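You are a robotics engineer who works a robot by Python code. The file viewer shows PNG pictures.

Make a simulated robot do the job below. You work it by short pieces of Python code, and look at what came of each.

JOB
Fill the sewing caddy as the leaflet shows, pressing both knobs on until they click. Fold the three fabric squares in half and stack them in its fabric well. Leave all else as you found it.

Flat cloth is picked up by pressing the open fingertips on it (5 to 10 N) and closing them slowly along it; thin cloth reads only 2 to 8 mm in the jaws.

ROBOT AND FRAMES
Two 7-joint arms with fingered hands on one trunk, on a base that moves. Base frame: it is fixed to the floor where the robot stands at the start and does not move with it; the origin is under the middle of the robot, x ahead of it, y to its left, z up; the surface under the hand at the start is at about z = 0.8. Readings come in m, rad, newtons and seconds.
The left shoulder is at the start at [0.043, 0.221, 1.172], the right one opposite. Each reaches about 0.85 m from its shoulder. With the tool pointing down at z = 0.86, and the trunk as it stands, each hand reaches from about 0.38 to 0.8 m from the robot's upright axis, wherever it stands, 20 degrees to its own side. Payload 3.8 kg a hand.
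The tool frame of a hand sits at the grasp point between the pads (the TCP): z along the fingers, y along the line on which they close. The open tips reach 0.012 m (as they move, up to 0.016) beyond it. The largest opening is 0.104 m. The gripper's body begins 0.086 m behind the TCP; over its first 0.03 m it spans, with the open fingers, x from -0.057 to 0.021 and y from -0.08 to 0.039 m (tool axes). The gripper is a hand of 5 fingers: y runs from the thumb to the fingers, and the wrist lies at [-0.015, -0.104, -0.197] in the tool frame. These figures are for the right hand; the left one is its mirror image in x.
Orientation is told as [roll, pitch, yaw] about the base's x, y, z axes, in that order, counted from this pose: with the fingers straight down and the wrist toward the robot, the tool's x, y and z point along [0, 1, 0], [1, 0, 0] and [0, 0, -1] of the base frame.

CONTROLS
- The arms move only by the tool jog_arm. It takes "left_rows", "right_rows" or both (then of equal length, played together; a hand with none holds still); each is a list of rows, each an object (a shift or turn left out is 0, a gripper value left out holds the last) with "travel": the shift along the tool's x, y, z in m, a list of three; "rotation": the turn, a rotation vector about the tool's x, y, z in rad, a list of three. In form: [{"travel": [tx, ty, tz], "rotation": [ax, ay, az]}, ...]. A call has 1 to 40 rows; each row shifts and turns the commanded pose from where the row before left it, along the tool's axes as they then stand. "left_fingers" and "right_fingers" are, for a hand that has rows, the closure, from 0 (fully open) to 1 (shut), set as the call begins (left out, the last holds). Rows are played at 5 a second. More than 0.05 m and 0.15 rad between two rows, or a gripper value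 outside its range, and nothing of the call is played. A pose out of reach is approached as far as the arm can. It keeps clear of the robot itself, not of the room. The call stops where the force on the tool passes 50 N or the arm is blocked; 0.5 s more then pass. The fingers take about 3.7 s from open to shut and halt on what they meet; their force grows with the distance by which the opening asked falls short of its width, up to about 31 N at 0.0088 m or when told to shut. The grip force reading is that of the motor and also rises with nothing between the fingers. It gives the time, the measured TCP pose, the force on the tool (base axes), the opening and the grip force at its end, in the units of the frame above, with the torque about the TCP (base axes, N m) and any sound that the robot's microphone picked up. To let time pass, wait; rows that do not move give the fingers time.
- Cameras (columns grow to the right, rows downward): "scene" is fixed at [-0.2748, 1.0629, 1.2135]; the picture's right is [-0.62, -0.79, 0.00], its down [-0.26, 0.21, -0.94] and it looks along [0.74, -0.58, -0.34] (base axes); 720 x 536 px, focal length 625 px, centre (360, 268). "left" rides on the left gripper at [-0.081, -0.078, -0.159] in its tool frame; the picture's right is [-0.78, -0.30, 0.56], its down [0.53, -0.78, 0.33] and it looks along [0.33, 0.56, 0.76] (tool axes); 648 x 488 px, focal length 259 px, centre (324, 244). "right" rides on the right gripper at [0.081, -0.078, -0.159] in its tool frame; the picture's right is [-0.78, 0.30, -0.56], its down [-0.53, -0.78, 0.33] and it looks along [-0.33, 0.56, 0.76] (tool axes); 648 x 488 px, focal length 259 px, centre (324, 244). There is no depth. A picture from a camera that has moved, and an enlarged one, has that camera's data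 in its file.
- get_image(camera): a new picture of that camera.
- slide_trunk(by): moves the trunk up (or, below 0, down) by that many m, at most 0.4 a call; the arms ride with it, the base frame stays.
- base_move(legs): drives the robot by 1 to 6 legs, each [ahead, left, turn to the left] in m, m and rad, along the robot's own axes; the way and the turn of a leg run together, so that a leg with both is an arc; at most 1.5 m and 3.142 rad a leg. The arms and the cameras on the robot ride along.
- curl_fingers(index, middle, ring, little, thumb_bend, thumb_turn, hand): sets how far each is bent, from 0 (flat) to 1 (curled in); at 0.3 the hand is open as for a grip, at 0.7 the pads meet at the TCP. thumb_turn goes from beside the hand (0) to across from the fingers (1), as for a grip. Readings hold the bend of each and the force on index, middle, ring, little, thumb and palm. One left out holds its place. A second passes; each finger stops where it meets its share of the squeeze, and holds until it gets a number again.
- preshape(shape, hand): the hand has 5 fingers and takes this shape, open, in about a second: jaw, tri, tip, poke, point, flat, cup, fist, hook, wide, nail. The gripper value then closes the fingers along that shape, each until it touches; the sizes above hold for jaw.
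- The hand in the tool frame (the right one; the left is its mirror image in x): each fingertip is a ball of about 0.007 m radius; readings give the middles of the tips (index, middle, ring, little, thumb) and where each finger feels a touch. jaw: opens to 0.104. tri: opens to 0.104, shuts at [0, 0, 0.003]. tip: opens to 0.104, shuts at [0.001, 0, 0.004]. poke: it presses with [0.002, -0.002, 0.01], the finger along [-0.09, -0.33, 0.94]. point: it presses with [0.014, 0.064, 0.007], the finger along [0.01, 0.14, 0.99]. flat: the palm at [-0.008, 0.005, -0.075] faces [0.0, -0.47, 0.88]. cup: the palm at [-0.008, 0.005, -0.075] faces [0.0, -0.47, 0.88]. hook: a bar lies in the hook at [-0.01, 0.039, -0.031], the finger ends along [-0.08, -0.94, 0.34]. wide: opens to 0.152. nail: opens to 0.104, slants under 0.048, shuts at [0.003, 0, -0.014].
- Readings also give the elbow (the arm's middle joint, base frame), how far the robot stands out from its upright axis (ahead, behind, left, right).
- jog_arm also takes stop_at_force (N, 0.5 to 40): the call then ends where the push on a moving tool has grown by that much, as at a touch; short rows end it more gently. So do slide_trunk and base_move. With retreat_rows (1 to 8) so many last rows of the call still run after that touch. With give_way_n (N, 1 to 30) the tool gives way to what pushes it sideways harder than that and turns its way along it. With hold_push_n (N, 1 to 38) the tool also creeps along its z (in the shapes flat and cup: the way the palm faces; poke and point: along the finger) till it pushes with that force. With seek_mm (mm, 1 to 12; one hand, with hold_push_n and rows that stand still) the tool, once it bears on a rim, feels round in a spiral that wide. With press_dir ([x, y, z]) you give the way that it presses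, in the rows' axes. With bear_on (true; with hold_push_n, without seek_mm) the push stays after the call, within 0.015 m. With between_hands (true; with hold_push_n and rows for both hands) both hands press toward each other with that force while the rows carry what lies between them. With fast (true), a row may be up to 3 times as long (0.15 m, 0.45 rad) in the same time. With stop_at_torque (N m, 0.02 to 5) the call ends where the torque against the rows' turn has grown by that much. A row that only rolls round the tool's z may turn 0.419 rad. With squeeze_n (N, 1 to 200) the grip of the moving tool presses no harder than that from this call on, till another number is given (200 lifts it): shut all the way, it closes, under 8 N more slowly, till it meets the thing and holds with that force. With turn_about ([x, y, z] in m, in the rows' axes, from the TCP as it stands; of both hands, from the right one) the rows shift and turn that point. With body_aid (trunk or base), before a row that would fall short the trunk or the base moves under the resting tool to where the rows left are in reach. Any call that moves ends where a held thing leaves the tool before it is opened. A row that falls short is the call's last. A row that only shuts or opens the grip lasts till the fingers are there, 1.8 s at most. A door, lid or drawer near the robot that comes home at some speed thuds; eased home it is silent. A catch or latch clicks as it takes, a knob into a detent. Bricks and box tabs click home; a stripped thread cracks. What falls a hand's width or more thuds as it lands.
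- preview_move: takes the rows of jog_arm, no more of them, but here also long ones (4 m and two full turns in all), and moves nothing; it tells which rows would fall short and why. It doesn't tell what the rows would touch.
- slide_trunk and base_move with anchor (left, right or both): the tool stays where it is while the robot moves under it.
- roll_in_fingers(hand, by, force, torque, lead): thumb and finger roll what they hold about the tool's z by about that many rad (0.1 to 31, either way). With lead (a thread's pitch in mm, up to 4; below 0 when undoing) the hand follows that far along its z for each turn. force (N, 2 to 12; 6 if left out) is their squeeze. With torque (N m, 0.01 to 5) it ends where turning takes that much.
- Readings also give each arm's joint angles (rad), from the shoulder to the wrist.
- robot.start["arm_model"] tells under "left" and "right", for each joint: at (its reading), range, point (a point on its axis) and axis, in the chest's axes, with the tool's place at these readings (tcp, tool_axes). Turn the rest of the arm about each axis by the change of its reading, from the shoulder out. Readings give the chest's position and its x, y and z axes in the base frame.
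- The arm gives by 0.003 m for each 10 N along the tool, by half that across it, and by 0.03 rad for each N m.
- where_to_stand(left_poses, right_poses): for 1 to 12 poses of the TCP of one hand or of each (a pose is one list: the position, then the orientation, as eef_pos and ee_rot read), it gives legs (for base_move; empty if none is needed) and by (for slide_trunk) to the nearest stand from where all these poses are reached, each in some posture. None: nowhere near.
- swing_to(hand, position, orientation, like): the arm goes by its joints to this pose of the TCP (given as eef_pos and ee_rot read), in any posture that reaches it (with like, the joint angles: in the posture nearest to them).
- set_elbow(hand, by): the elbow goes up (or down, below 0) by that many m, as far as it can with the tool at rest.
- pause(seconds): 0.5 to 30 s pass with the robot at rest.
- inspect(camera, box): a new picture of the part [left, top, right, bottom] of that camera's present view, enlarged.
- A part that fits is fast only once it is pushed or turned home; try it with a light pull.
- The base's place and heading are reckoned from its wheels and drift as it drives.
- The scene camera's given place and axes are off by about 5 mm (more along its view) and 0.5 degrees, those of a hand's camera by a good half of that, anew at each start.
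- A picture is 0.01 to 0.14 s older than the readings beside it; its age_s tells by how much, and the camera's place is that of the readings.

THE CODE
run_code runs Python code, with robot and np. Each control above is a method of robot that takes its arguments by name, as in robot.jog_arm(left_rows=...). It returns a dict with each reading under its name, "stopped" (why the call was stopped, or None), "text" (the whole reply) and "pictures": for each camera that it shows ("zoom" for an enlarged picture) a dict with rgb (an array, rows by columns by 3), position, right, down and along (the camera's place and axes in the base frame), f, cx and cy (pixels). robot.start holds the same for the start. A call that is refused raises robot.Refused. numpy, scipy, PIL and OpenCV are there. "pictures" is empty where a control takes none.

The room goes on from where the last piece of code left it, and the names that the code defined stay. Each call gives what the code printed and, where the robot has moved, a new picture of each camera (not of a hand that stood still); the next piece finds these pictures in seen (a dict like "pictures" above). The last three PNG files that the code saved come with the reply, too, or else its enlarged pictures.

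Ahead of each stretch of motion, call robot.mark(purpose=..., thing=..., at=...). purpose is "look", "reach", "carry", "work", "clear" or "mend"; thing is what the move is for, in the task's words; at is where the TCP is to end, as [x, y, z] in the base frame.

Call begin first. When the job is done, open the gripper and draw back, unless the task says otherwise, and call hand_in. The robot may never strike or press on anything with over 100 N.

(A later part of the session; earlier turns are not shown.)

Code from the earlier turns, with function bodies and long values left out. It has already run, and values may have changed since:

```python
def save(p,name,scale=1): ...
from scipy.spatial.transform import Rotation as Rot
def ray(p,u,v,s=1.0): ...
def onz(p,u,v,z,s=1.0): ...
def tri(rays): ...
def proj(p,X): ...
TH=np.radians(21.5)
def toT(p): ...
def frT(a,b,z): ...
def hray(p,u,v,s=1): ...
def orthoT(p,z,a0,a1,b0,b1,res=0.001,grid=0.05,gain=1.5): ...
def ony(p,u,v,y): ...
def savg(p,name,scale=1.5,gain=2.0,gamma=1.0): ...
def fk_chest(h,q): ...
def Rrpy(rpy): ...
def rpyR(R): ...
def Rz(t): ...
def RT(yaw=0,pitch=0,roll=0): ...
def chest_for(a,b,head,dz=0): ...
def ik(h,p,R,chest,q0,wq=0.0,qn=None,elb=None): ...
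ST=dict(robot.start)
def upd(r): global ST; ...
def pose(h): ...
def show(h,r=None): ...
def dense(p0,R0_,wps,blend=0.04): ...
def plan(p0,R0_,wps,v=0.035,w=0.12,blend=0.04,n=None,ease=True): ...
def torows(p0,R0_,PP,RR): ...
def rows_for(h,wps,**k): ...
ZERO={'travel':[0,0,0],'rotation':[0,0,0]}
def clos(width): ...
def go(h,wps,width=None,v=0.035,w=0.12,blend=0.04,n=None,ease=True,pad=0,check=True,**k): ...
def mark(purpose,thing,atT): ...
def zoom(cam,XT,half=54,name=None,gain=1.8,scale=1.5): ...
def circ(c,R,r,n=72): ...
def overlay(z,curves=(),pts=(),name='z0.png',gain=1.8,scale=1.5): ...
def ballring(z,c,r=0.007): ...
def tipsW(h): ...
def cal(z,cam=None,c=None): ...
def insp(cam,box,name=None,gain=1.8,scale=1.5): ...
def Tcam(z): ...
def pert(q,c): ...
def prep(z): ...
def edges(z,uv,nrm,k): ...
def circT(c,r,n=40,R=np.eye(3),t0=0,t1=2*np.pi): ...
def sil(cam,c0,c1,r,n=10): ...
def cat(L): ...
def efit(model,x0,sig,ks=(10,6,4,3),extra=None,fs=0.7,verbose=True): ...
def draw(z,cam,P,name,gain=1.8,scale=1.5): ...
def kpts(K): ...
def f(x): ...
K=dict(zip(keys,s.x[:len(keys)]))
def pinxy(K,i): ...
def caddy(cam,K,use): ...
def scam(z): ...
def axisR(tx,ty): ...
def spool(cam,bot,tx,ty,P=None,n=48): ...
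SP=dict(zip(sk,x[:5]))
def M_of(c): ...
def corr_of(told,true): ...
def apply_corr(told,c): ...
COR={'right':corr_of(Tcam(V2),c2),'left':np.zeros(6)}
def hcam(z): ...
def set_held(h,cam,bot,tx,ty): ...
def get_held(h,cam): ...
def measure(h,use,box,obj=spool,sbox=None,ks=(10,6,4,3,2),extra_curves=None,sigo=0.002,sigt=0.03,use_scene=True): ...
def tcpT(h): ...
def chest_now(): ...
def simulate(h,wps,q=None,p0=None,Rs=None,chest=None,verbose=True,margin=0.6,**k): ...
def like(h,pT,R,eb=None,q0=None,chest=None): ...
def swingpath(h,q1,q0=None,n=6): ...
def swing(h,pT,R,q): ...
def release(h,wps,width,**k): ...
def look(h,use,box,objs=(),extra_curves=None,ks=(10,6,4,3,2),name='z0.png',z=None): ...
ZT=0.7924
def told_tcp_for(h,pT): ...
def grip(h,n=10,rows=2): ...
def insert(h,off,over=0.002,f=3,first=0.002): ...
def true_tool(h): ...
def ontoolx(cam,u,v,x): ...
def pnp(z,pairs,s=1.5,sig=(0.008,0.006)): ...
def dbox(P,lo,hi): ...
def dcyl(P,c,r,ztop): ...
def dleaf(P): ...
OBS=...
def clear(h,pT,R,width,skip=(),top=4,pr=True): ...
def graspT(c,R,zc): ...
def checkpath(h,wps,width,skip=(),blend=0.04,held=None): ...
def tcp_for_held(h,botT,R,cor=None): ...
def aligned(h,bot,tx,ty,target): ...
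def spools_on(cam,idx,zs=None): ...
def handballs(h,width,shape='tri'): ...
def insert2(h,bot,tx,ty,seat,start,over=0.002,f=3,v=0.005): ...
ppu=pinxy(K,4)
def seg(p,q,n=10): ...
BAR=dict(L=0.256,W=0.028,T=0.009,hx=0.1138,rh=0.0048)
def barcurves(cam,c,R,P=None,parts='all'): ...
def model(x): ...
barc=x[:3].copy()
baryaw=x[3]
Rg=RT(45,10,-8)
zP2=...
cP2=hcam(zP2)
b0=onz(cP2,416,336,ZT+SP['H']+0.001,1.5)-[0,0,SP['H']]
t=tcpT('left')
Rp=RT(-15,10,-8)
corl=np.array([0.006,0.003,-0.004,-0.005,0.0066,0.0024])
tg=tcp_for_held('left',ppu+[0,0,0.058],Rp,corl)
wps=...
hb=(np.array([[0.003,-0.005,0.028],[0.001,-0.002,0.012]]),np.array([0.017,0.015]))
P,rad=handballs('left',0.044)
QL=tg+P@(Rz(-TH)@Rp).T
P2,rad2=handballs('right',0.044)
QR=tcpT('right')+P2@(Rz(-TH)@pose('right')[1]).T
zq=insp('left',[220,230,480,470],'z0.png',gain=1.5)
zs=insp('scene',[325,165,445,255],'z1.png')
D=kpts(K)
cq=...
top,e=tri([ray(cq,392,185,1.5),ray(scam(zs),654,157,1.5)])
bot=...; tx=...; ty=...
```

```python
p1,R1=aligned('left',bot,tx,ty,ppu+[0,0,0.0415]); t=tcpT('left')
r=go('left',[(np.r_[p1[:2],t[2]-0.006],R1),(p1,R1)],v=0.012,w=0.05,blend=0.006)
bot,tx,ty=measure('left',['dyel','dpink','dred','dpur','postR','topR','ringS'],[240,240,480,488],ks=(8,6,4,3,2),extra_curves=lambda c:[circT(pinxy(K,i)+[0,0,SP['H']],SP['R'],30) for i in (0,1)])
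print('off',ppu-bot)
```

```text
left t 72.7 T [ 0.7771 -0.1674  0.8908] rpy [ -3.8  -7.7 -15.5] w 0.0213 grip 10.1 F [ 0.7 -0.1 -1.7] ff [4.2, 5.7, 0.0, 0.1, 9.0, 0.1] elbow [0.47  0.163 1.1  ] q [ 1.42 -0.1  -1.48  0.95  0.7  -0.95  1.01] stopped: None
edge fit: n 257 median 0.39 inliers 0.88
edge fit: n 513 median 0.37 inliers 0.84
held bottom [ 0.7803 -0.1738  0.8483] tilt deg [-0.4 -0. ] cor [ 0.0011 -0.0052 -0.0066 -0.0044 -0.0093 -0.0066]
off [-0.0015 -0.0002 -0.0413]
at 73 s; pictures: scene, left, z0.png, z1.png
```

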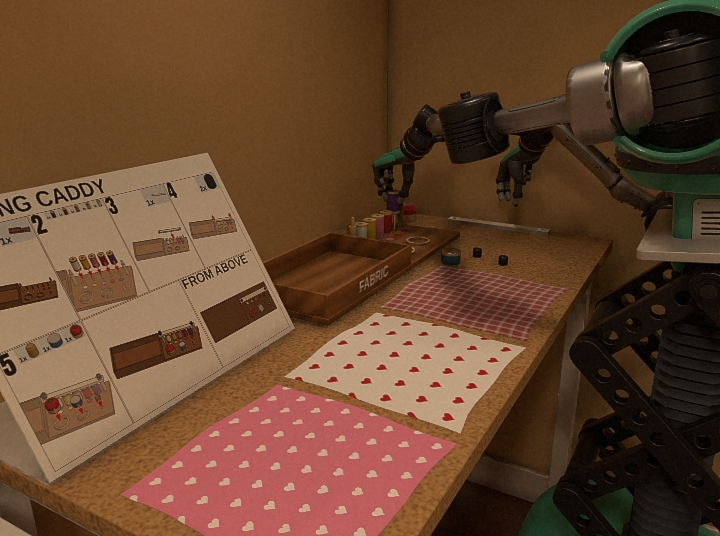

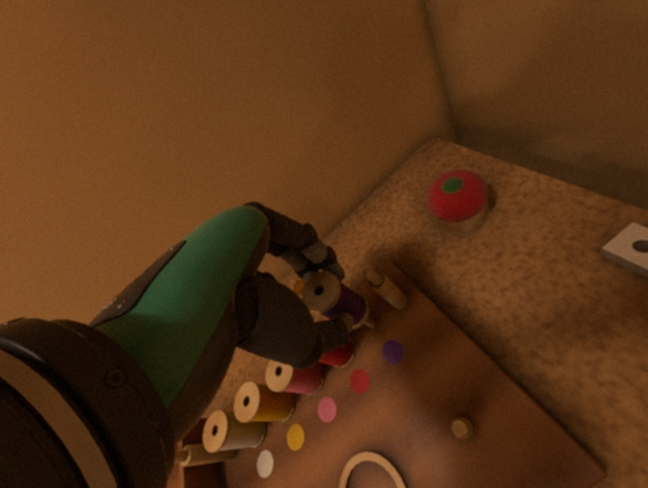

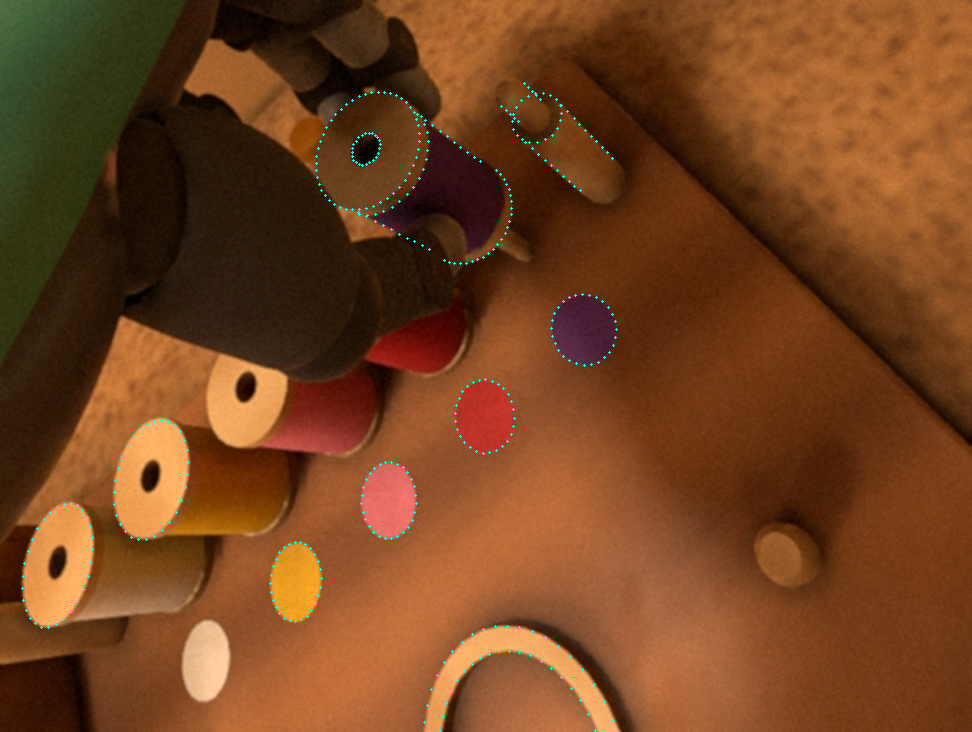

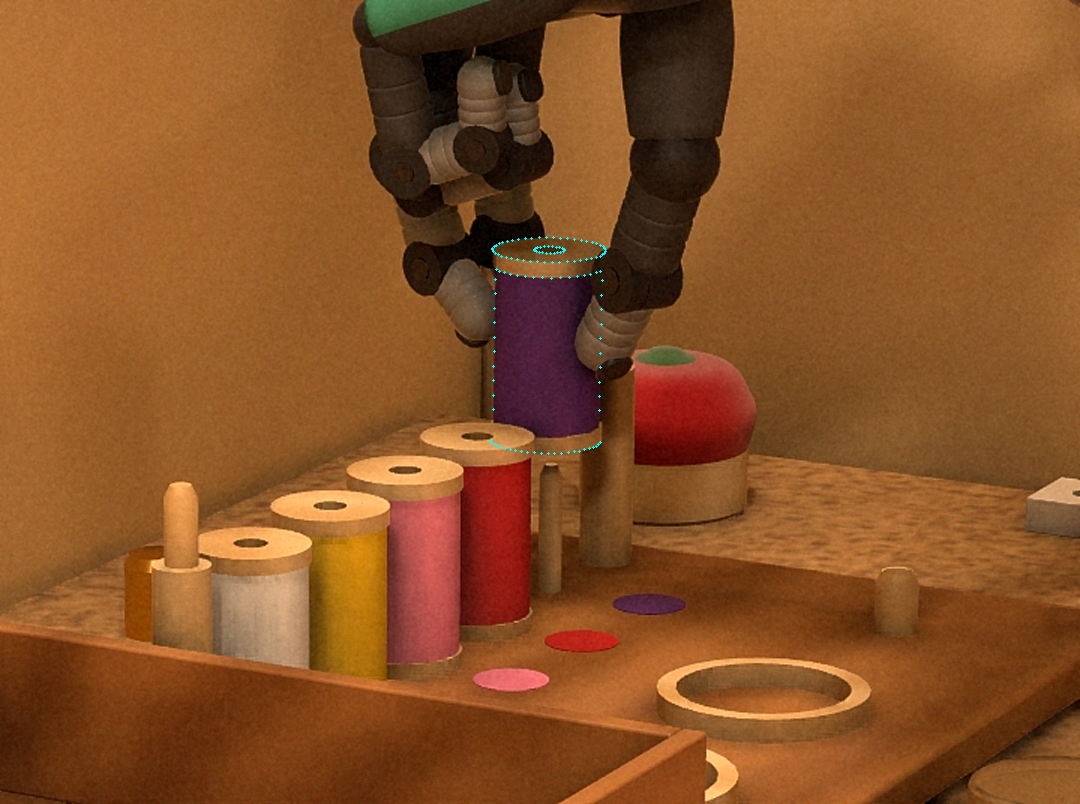

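```python
r=insert('left',np.array([-0.0011,-0.0001,-0.0413]))
zs=insp('scene',[325,180,445,270],'z0.png')
```

```text
left t 75.3 T [ 0.7757 -0.168   0.8506] rpy [ -3.8  -7.7 -15.5] w 0.0217 grip 10.3 F [ 0.7 -0.1  0.5] ff [4.3, 6.3, 0.0, 0.1, 8.9, 0.0] elbow [0.464 0.155 1.081] q [ 1.36 -0.13 -1.5   0.87  0.65 -0.88  1.02] stopped: stopped in row 9 (left hand): the force on the tool changed by as much as was asked; the commanded pose now lies on the row's line, as far along as the tool got
aim [ 0.776  -0.1675  0.8475] went [-0.0014 -0.0006 -0.0402] wanted [-0.0011 -0.0001 -0.0413]
at 75 s; pictures: scene, left, z0.png
```

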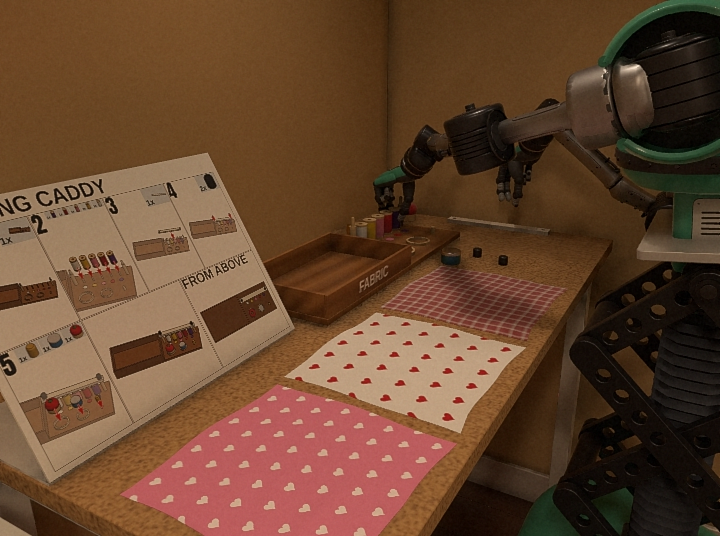

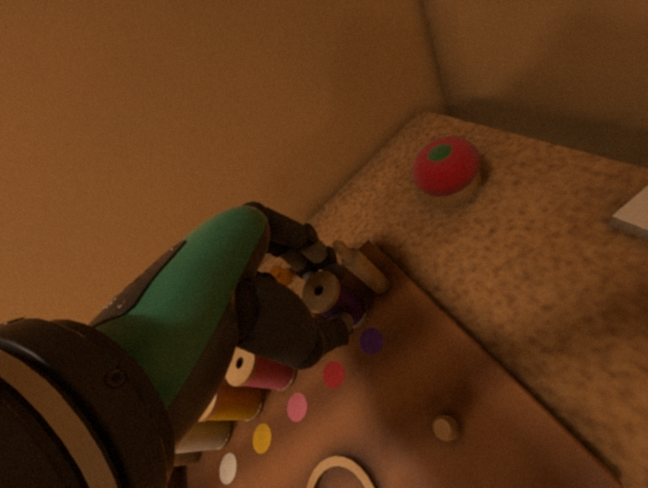

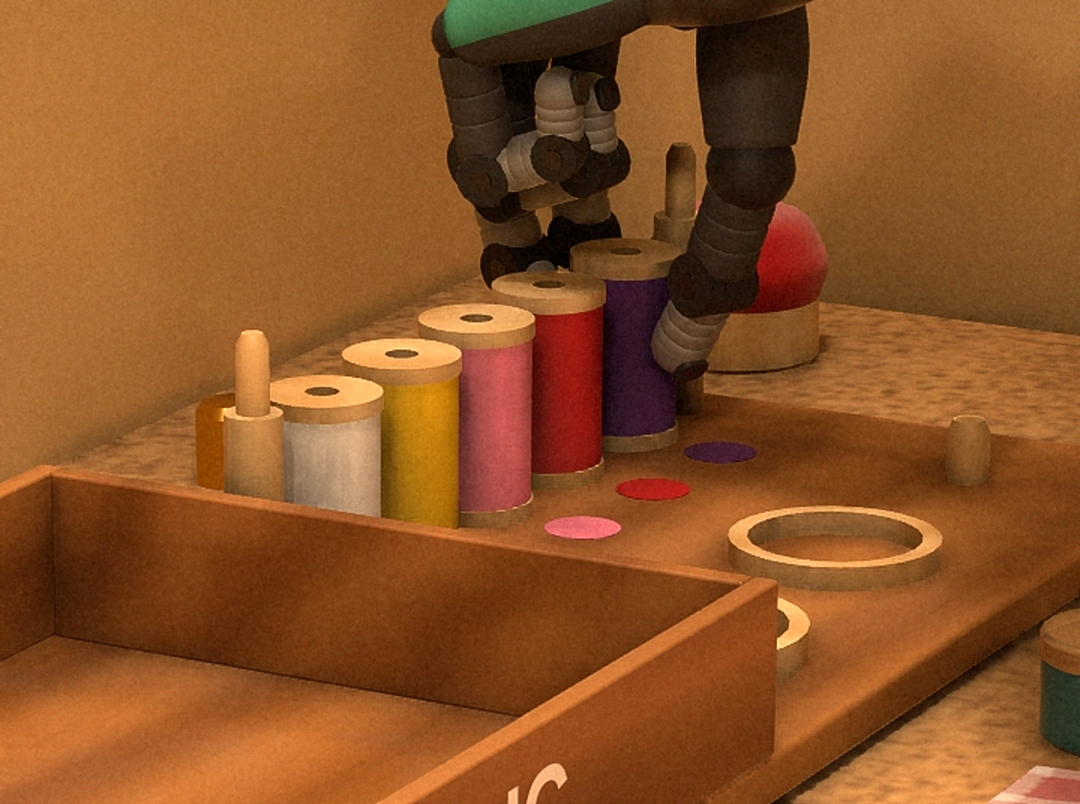

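```python
OBS['pur']=lambda P:dcyl(P,pinxy(K,4),0.015,0.858)
t=tcpT('left'); tp=np.array([0.61,0.25,1.05])
wps=[(t+[0,0,0.075],None),((0.70,0.0,1.0),RT(-20,4,0)),(tp,RT(-25))]
m=checkpath('left',wps,0.044,skip=('pur',),blend=0.035); simulate('left',wps); assert m>0.005
mark('clear','purple spool',tp)
r=release('left',wps,0.044,v=0.04,blend=0.035)
COR['right']=np.array([0.0095,-0.003,0.0,0.006,0.0,0.0012])
zb=insp('right',[0,20,380,400]); 
cam,o=look('right',['postR','topR'],None,[],z=zb,extra_curves=lambda c:[barcurves(c,barc,Rz(baryaw))],ks=(8,6,4,3,2))
Rb=RT(-90+np.degrees(baryaw)); g=told_tcp_for('right',[barc[0],barc[1],ZT+0.0112]); print(g)
wps=[(g+[0,0.002,0.03],Rb)]
checkpath('right',wps+[(g,Rb)],0.044); simulate('right',wps+[(g,Rb)]); q=like('right',g+[0,0.002,0.03],Rb,eb=-0.24); swingpath('right',q)
print(robot.preview_move(right_rows=rows_for('right',wps+[(g,Rb)]))['text'])
```

```text
path clearance [('postR', 0.016, [0.776, -0.168, 0.855]), ('red', 0.0207, [0.776, -0.168, 0.855]), ('pink', 0.0392, [0.776, -0.168, 0.855]), ('thimble', 0.0631, [0.776, -0.168, 0.855])]
sim q [ 1.62  1.41 -1.27  2.15  1.49 -1.17  0.34] elbow [0.269 0.506 1.176] b range 0.156 0.506 zmin 1.084 err 0.0001
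left t 79.9 T [0.611  0.2509 1.0491] rpy [ -0.3  -0.1 -25.2] w 0.0441 grip 0.0 F [ 0.7  0.1 -0.1] ff [0.0, 0.0, 0.1, 0.0, 0.0, 0.0] elbow [0.269 0.506 1.171] q [ 1.51  1.41 -1.15  2.15  1.48 -1.17  0.33] stopped: None
edge fit: n 183 median 0.11 inliers 0.92
cor [ 0.0069 -0.0061 -0.0026  0.0066  0.0014  0.0013]
[ 0.5745 -0.3487  0.8069]
path clearance [('side wall', 0.0102, [0.575, -0.349, 0.807]), ('postR', 0.1244, [0.575, -0.349, 0.807]), ('pur', 0.1475, [0.575, -0.349, 0.807]), ('red', 0.1698, [0.575, -0.349, 0.807])]
sim q [ 0.24 -0.1   0.13  1.91 -0.79 -1.83  1.16] elbow [ 0.256 -0.194  0.887] b range -0.285 -0.189 zmin 0.88 err 0.0001
like [ 0.27  0.07  0.02  1.96 -0.65 -2.    1.22] err 0.0 elbow [ 0.264 -0.24   0.889]
   [ 0.54  -0.318  0.88 ] [ 0.196 -0.293  0.888]
   [ 0.549 -0.329  0.87 ] [ 0.21  -0.282  0.886]
   [ 0.556 -0.336  0.86 ] [ 0.223 -0.272  0.885]
   [ 0.563 -0.342  0.851] [ 0.237 -0.261  0.885]
   [ 0.569 -0.346  0.843] [ 0.251 -0.251  0.886]
   [ 0.575 -0.347  0.837] [ 0.264 -0.24   0.889]
every row is in reach
right fingertips at the last pose, as now bent (base frame): [[0.681, -0.138, 0.803], [0.664, -0.144, 0.803], [0.636, -0.117, 0.862], [0.626, -0.12, 0.869], [0.651, -0.086, 0.805]]
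at 80 s; pictures: scene, left, z0.png
```

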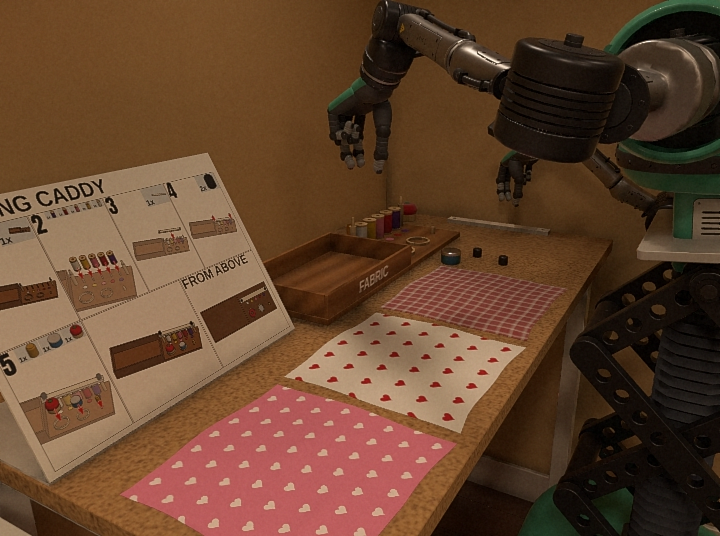

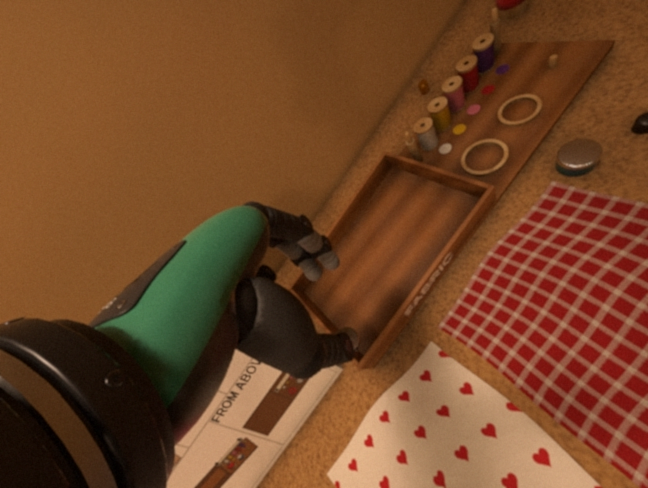

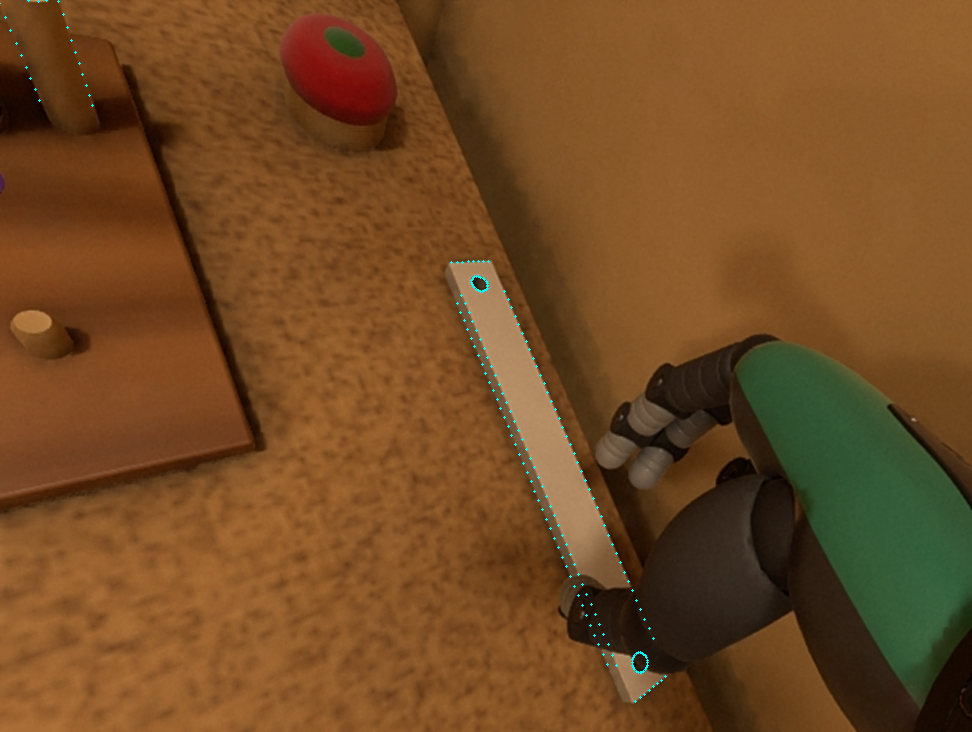

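```python
mark('reach','bar',g)
r=go('right',[(g+[0,0.003,0.028],Rb)],v=0.03,w=0.12)
zb=insp('right',[60,60,460,488]); zs=insp('scene',[440,170,570,267],'z1.png')
cam,o=look('right',[],None,[],z=zb,extra_curves=lambda c:[barcurves(c,barc,Rz(baryaw))],ks=(10,6,4,3,2))
pT,RTo=true_tool('right'); tips=pT+np.array(ST['right_fingertips'])@RTo.T; print(pT); print(tips)
cs=scam(zs); draw(zs,cs,np.concatenate([barcurves(cs,barc,Rz(baryaw))[0]]+[ballring(cs,tips[i],0.0072) for i in (0,1,4)]),'z1.png')
```

```text
right t 81.8 T [ 0.5743 -0.3454  0.8346] rpy [ -0.1   0.3 -90.1] w 0.0445 grip 0.0 F [-0.4 -0.1  0.4] ff [0.0, 0.0, 0.1, 0.0, 0.1, 0.0] elbow [ 0.264 -0.246  0.889] q [ 0.27  0.09  0.01  1.96 -0.62 -2.01  1.24] stopped: None
edge fit: n 142 median 0.14 inliers 0.94
cor [ 0.0077 -0.0078 -0.0044  0.0064  0.0012  0.0055]
[ 0.5822 -0.3527  0.8298]
[[ 0.5908 -0.382   0.8249]
 [ 0.5731 -0.3815  0.8252]
 [ 0.5575 -0.3458  0.8844]
 [ 0.5462 -0.3449  0.8927]
 [ 0.5823 -0.3224  0.8273]]
at 82 s; pictures: scene, right, z0.png, z1.png
```

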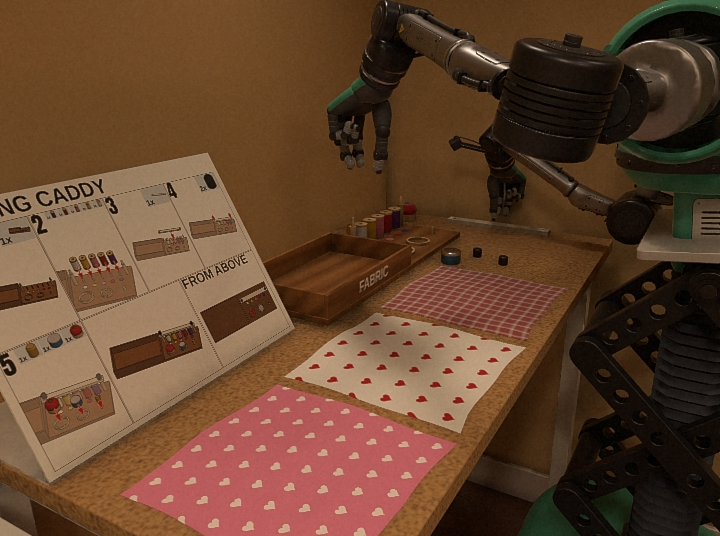

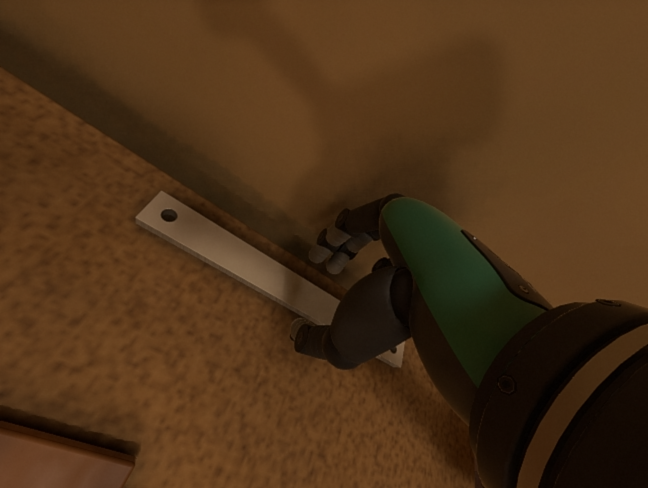

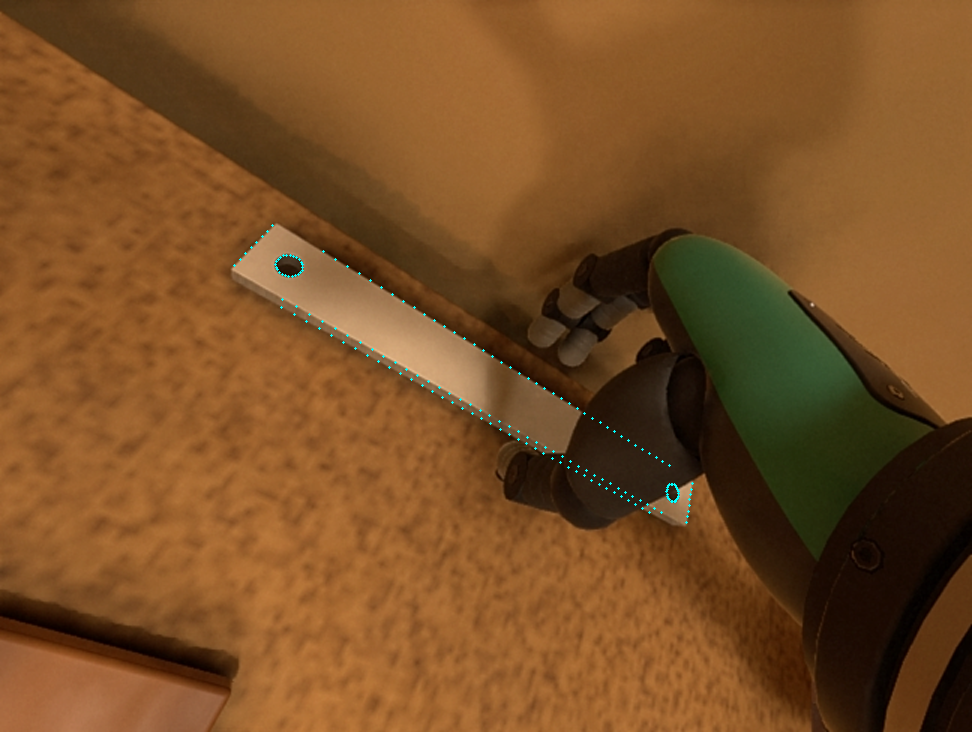

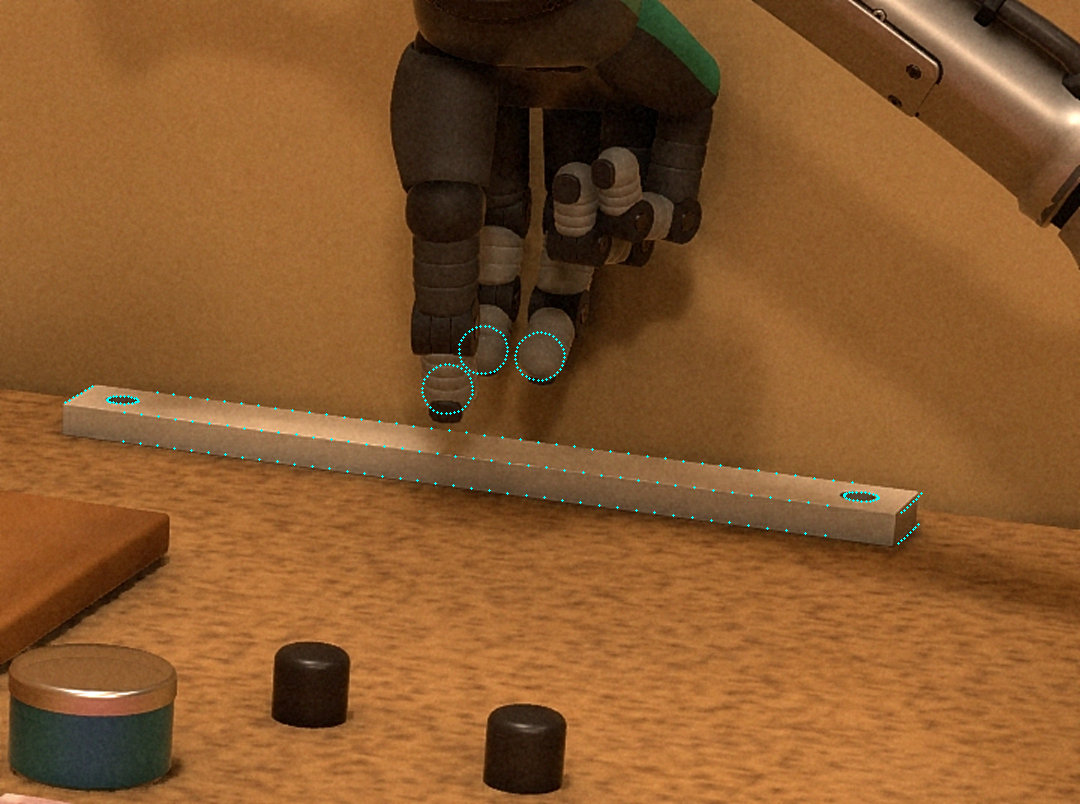

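```python
t=tcpT('right'); g=t+[-0.0008,-0.0005,ZT+0.0085-pT[2]]
r=go('right',[(g,Rb)],width=0.039,v=0.005,ease=False,stop_at_force=2.5)
print(ST.get('right_touch'),ST['right_fingertips'], 'true z',true_tool('right')[0])
zs=insp('scene',[440,170,570,267],'z1.png')
```

```text
right t 83.7 T [ 0.5744 -0.3461  0.8103] rpy [  0.2  -0.3 -90. ] w 0.0395 grip 0.0 F [ 0.6 -0.2  1.8] ff [0.0, 2.1, 0.1, 0.1, 0.0, 0.0] elbow [ 0.252 -0.241  0.886] q [ 0.23  0.07  0.01  1.92 -0.63 -1.94  1.28] stopped: stopped in row 6 (right hand): the force on the tool changed by as much as was asked; the commanded pose now lies on the row's line, as far along as the tool got
[None, [-0.0131, 0.023, 0.0122], None, None, None] [[0.0091, 0.0256, 0.0043], [-0.0087, 0.0262, 0.0038], [-0.0254, -0.0067, -0.0554], [-0.0374, -0.0081, -0.0625], [0.0, -0.0291, 0.0036]] true z [ 0.5824 -0.3534  0.8055]
at 84 s; pictures: scene, right, z1.png
```

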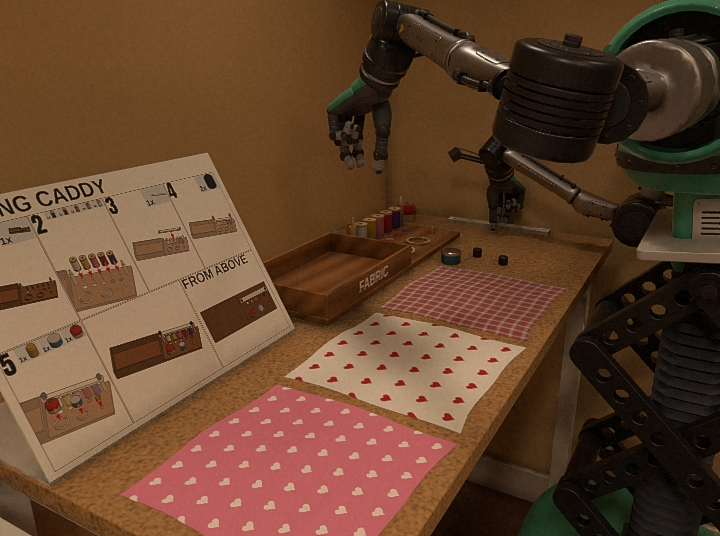

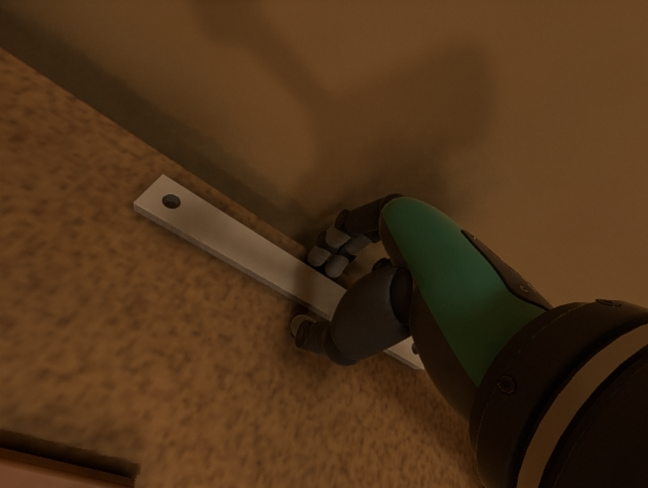

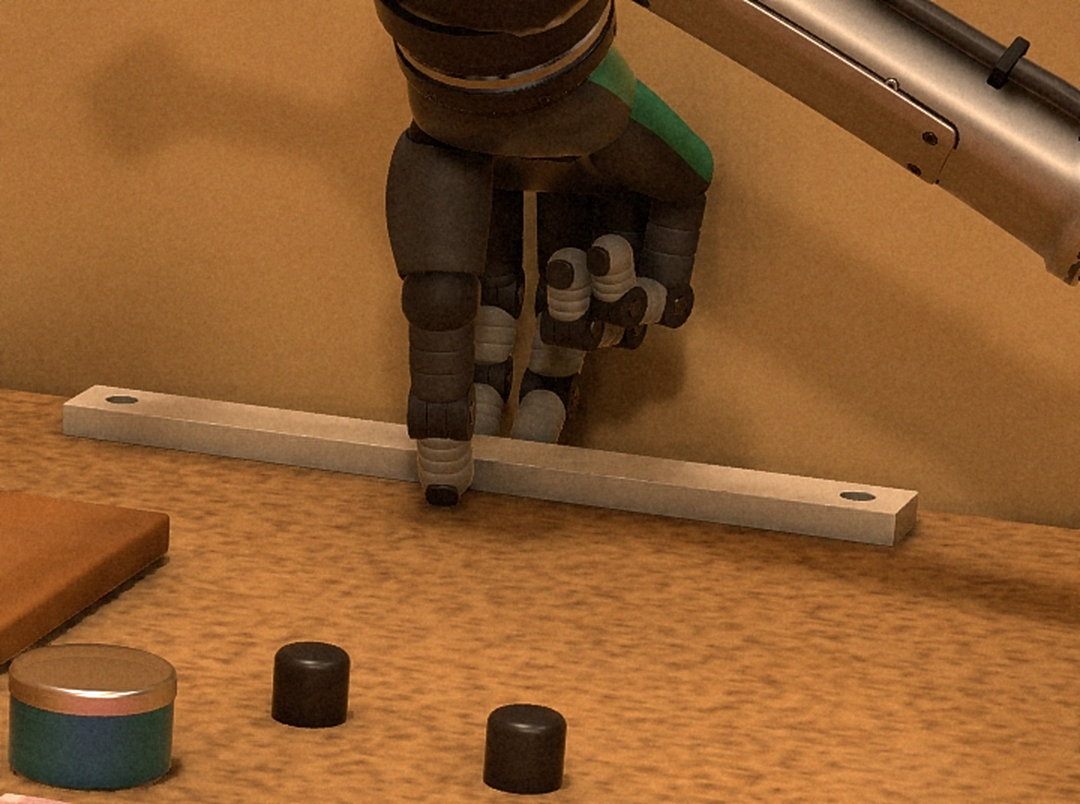

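```python
r=upd(robot.jog_arm(right_rows=[ZERO]*4,right_fingers=1.0,squeeze_n=12,hold_push_n=4)); show('right'); print(ST.get('right_touch'),ST['right_fingertips'])
zs=insp('scene',[440,170,570,267],'z1.png'); zb=insp('right',[100,140,440,400],'z0.png')
```

```text
right t 86.3 T [ 0.5741 -0.3465  0.8104] rpy [  0.3  -0.4 -90. ] w 0.0209 grip 12.7 F [-0.4 -0.8  2.1] ff [6.5, 6.8, 0.0, 0.0, 11.2, 0.1] elbow [ 0.252 -0.242  0.886] q [ 0.23  0.07  0.01  1.92 -0.63 -1.94  1.28] stopped: None
[[0.0084, 0.0127, 0.0053], [-0.0098, 0.0125, 0.0055], None, None, [0.0001, -0.0143, 0.003]] [[0.0085, 0.0167, 0.0041], [-0.0088, 0.0164, 0.0041], [-0.0245, -0.0047, -0.0647], [-0.0366, -0.0065, -0.0698], [0.0001, -0.019, 0.0028]]
at 86 s; pictures: scene, right, z1.png, z0.png
```

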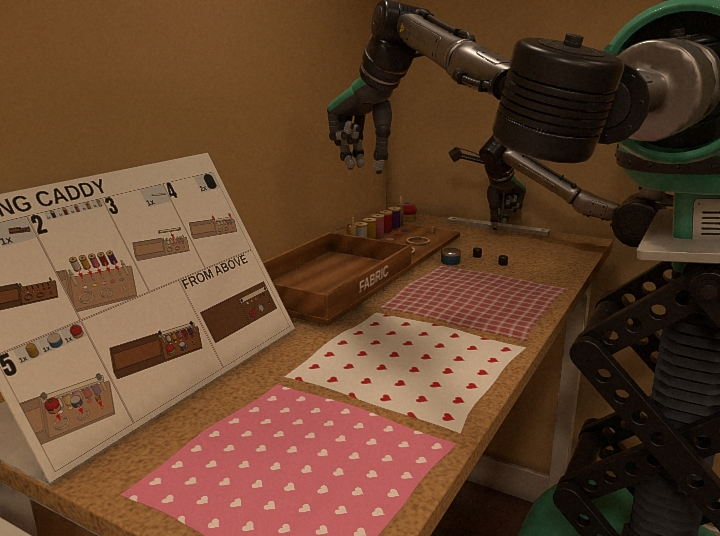

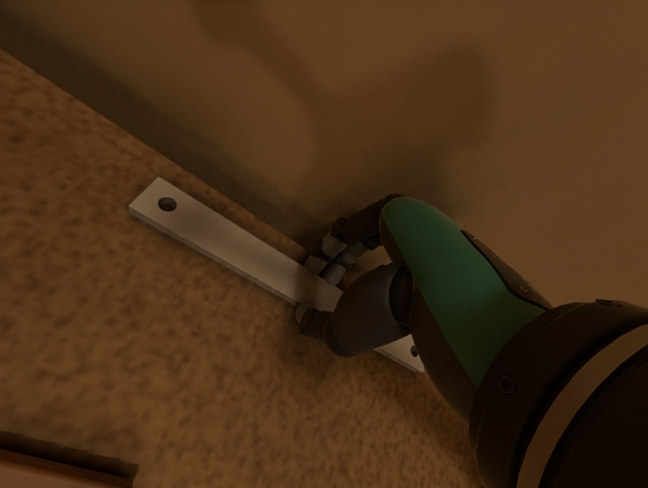

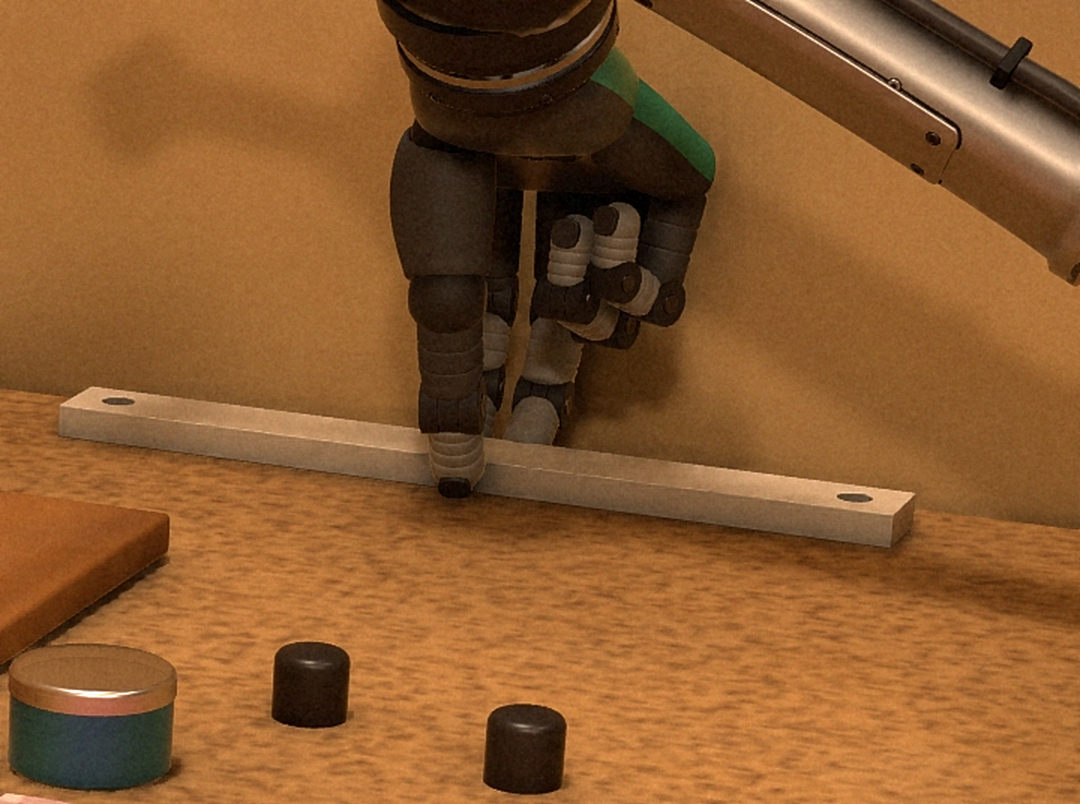

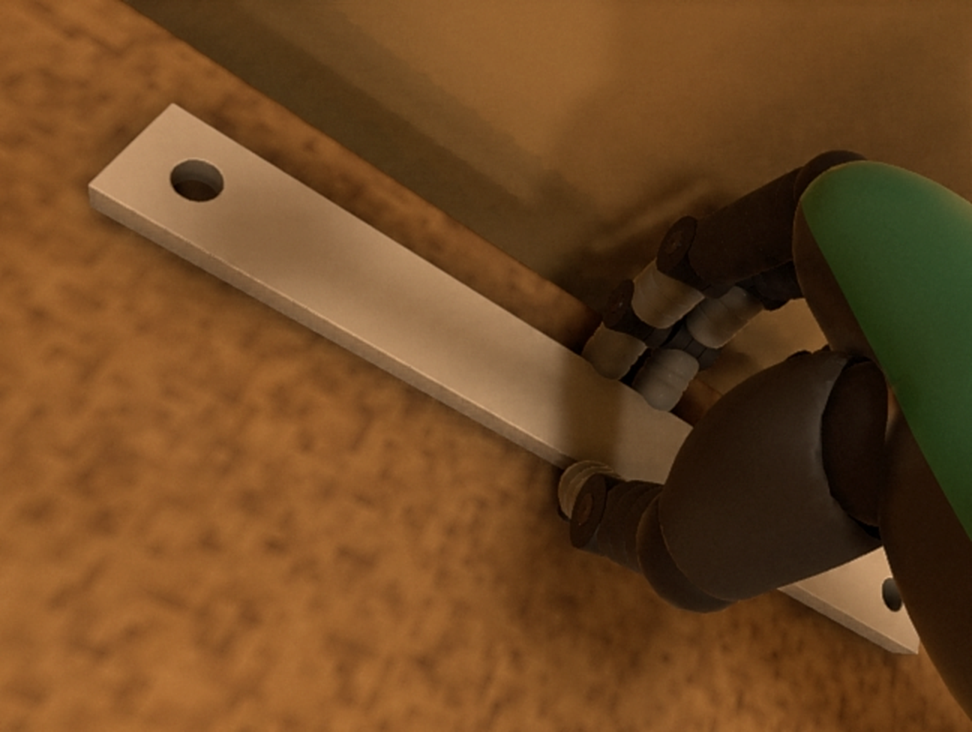

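```python
tgb=np.array([0.7688,-0.096,0.90]); mark('carry','bar',tgb-[0,0,0.025])
t=tcpT('right')
r=go('right',[(t+[0.003,0.004,0.025],None)],v=0.01); print(ST.get('right_touch'),ST['right_fingertips'])
def barR(x): return Rz(x[0])@Rot.from_euler('yx',x[1:3]).as_matrix()
HB={}
def measure_bar(use,box,sbox,guess=None,ks=(10,6,4,3,2),zl=None):
    z=insp('right',box); c1=hcam(z); zs=insp('scene',sbox); cs=scam(zs)
    if use:
        xc=efit(lambda x:[(z,pert(c1,x),*caddy(pert(c1,x),K,use))],np.zeros(6),[0.003]*3+[0.003]*3,ks=ks); c1=pert(c1,xc); COR['right']=corr_of(Tcam(z),c1)
    if guess is None: M=M_of(c1); c=c1['position']+M@HB['c']; R=M@HB['R']
    else: c,R=guess
    def model(x):
        RR=R@Rot.from_rotvec(x[3:]).as_matrix(); return [(zz,cc,*barcurves(cc,x[:3],RR)) for zz,cc in((z,c1),(zs,cs))]
    x=efit(model,np.r_[c,0,0,0],[0.002]*3+[0.05,0.02,0.02],ks=ks); c=x[:3]; R=R@Rot.from_rotvec(x[3:]).as_matrix()
    M=M_of(c1); HB['c']=M.T@(c-c1['position']); HB['R']=M.T@R
    m=model(x); draw(z,c1,np.r_[m[0][2],caddy(c1,K,use)[0]] if use else m[0][2],'z0.png'); draw(zs,cs,m[1][2],'z1.png')
    print('bar top middle',c,'yaw,pitch,roll',np.degrees(Rot.from_matrix(R).as_euler('ZYX')).round(2),'holes',c+BAR['hx']*R[:,0],c-BAR['hx']*R[:,0]); return c,R
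cb,Rbar=measure_bar([],[100,140,440,400],[435,160,565,257],guess=(barc+[0.003,0.0058,0.025],Rz(baryaw)))
```

```text
right t 87.6 T [ 0.5777 -0.3426  0.8343] rpy [  0.3  -0.2 -90. ] w 0.0217 grip 12.1 F [-0.  -0.3 -0.9] ff [5.7, 5.5, 0.0, 0.0, 11.3, 0.0] elbow [ 0.265 -0.242  0.889] q [ 0.27  0.07  0.    1.95 -0.64 -2.    1.24] stopped: None
[[0.009, 0.0119, 0.004], [-0.0095, 0.0118, 0.0041], None, None, [-0.0002, -0.0144, 0.0033]] [[0.0085, 0.0167, 0.0041], [-0.0088, 0.0164, 0.0041], [-0.0245, -0.0047, -0.0647], [-0.0372, -0.0053, -0.0705], [0.0001, -0.019, 0.0028]]
edge fit: n 339 median 0.43 inliers 0.78
bar top middle [ 0.5853 -0.3471  0.8268] yaw,pitch,roll [-0.18 -0.37 -0.64] holes [ 0.6994 -0.3475  0.8276] [ 0.4713 -0.3468  0.8261]
at 88 s; pictures: scene, right, z0.png, z1.png
```

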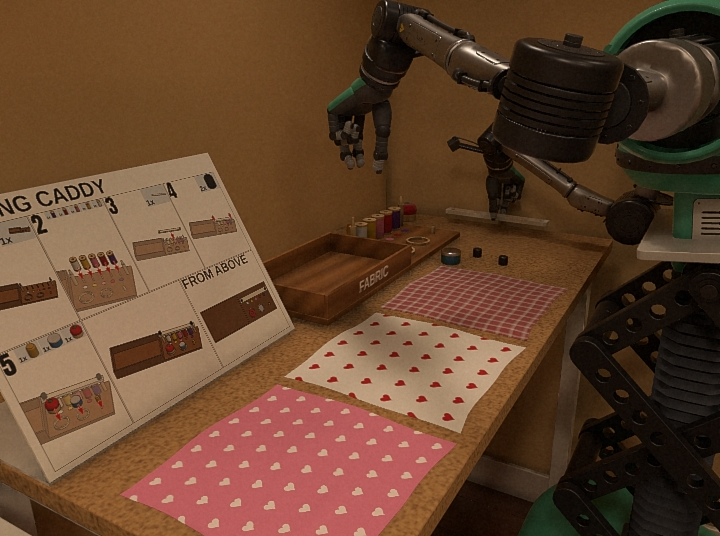

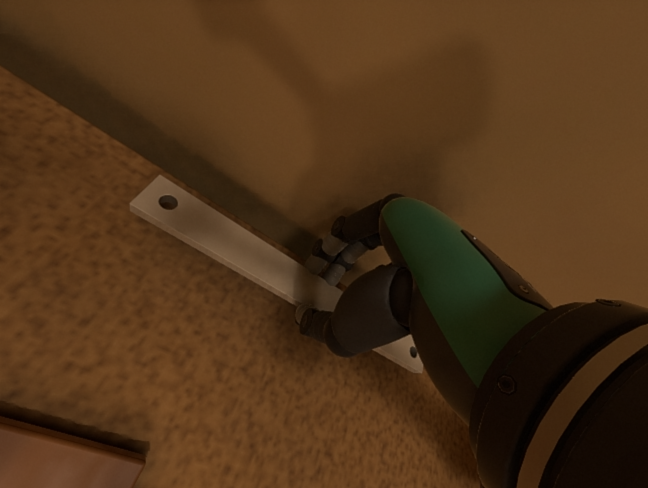

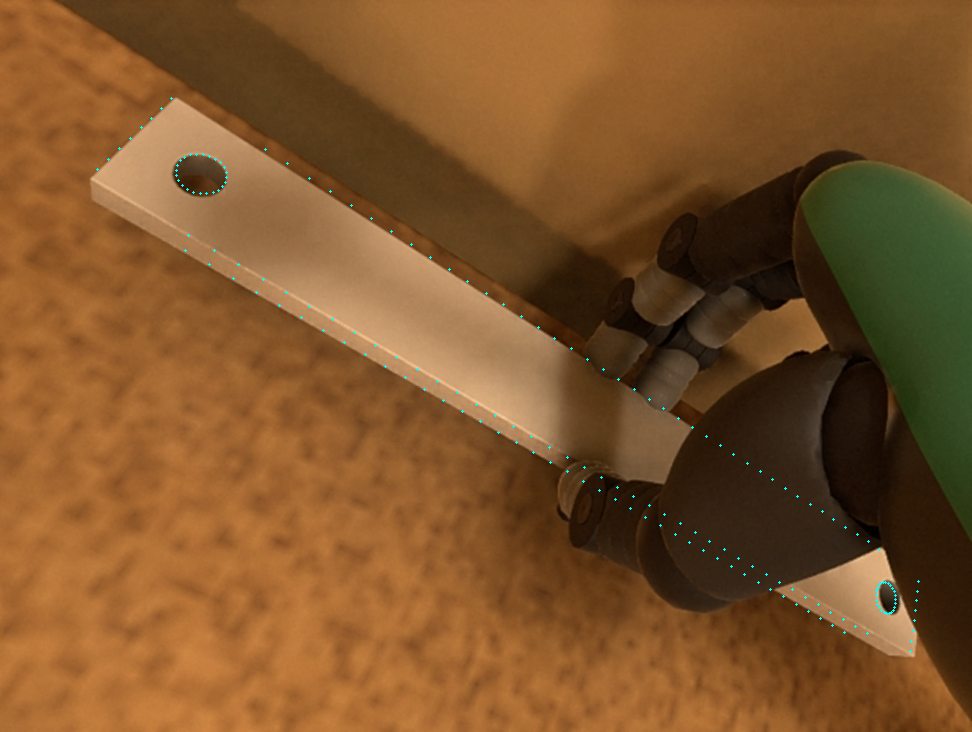

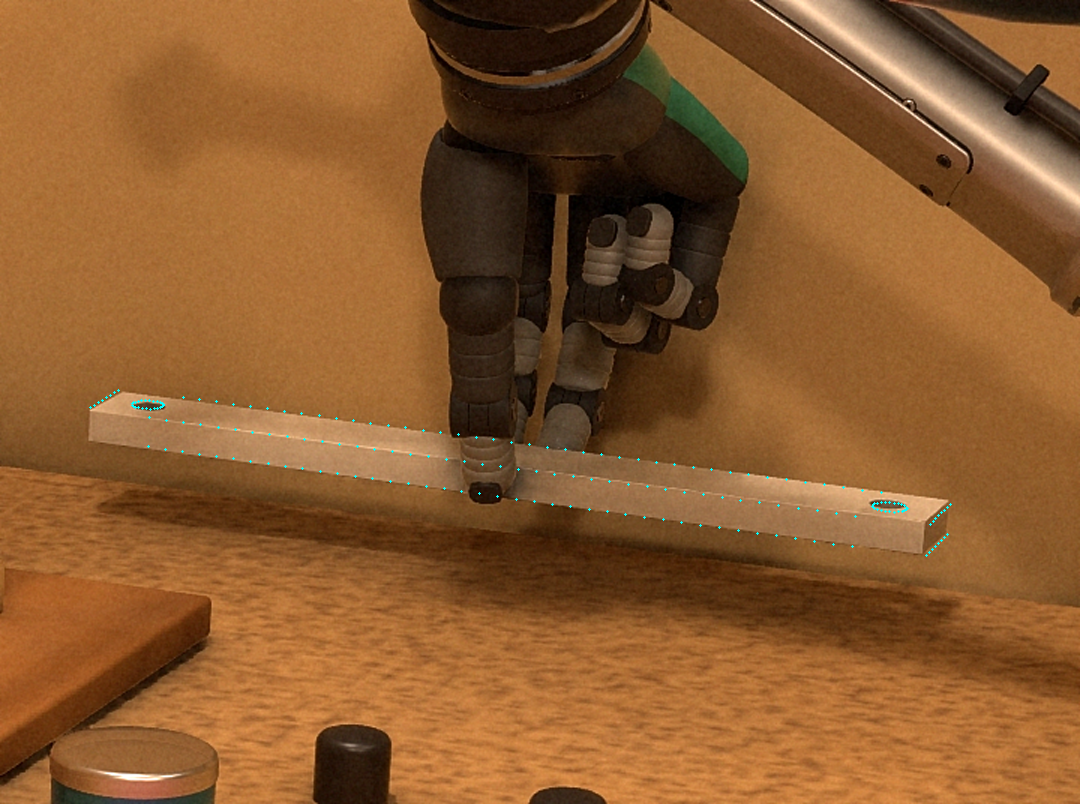

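```python
xs=np.linspace(-0.122,0.122,25); hb=(np.array([[x_,y_,0.0075] for x_ in xs for y_ in(-0.008,0.008)]),np.full(50,0.008))
tgb=np.array([0.7788-0.0105+0.001,-0.094-0.001,0.902])
wps=[((0.60,-0.285,0.865),RT(-78)),((0.665,-0.17,0.915),RT(-30)),(tgb+[-0.01,0,0.018],RT(0)),(tgb,RT(0))]
m=checkpath('right',wps,0.024,blend=0.04,held=hb); q=simulate('right',wps)
print(robot.preview_move(right_rows=rows_for('right',wps,v=0.028,w=0.1))['text'])
```

```text
path clearance [('postL', 0.0012, [0.769, -0.095, 0.902]), ('postR', 0.0012, [0.769, -0.095, 0.902]), ('pur', 0.0191, [0.629, -0.234, 0.887]), ('side wall', 0.0229, [0.579, -0.339, 0.836])]
sim q [ 0.84  0.19 -0.53  1.51  0.21 -1.48  0.5 ] elbow [ 0.401 -0.261  0.972] b range -0.261 -0.18 zmin 0.889 err 0.0
every row is in reach
right fingertips at the last pose, as now bent (base frame): [[0.763, 0.208, 0.897], [0.77, 0.191, 0.897], [0.755, 0.168, 0.966], [0.759, 0.157, 0.972], [0.733, 0.186, 0.898]]
at 88 s; pictures: scene
```

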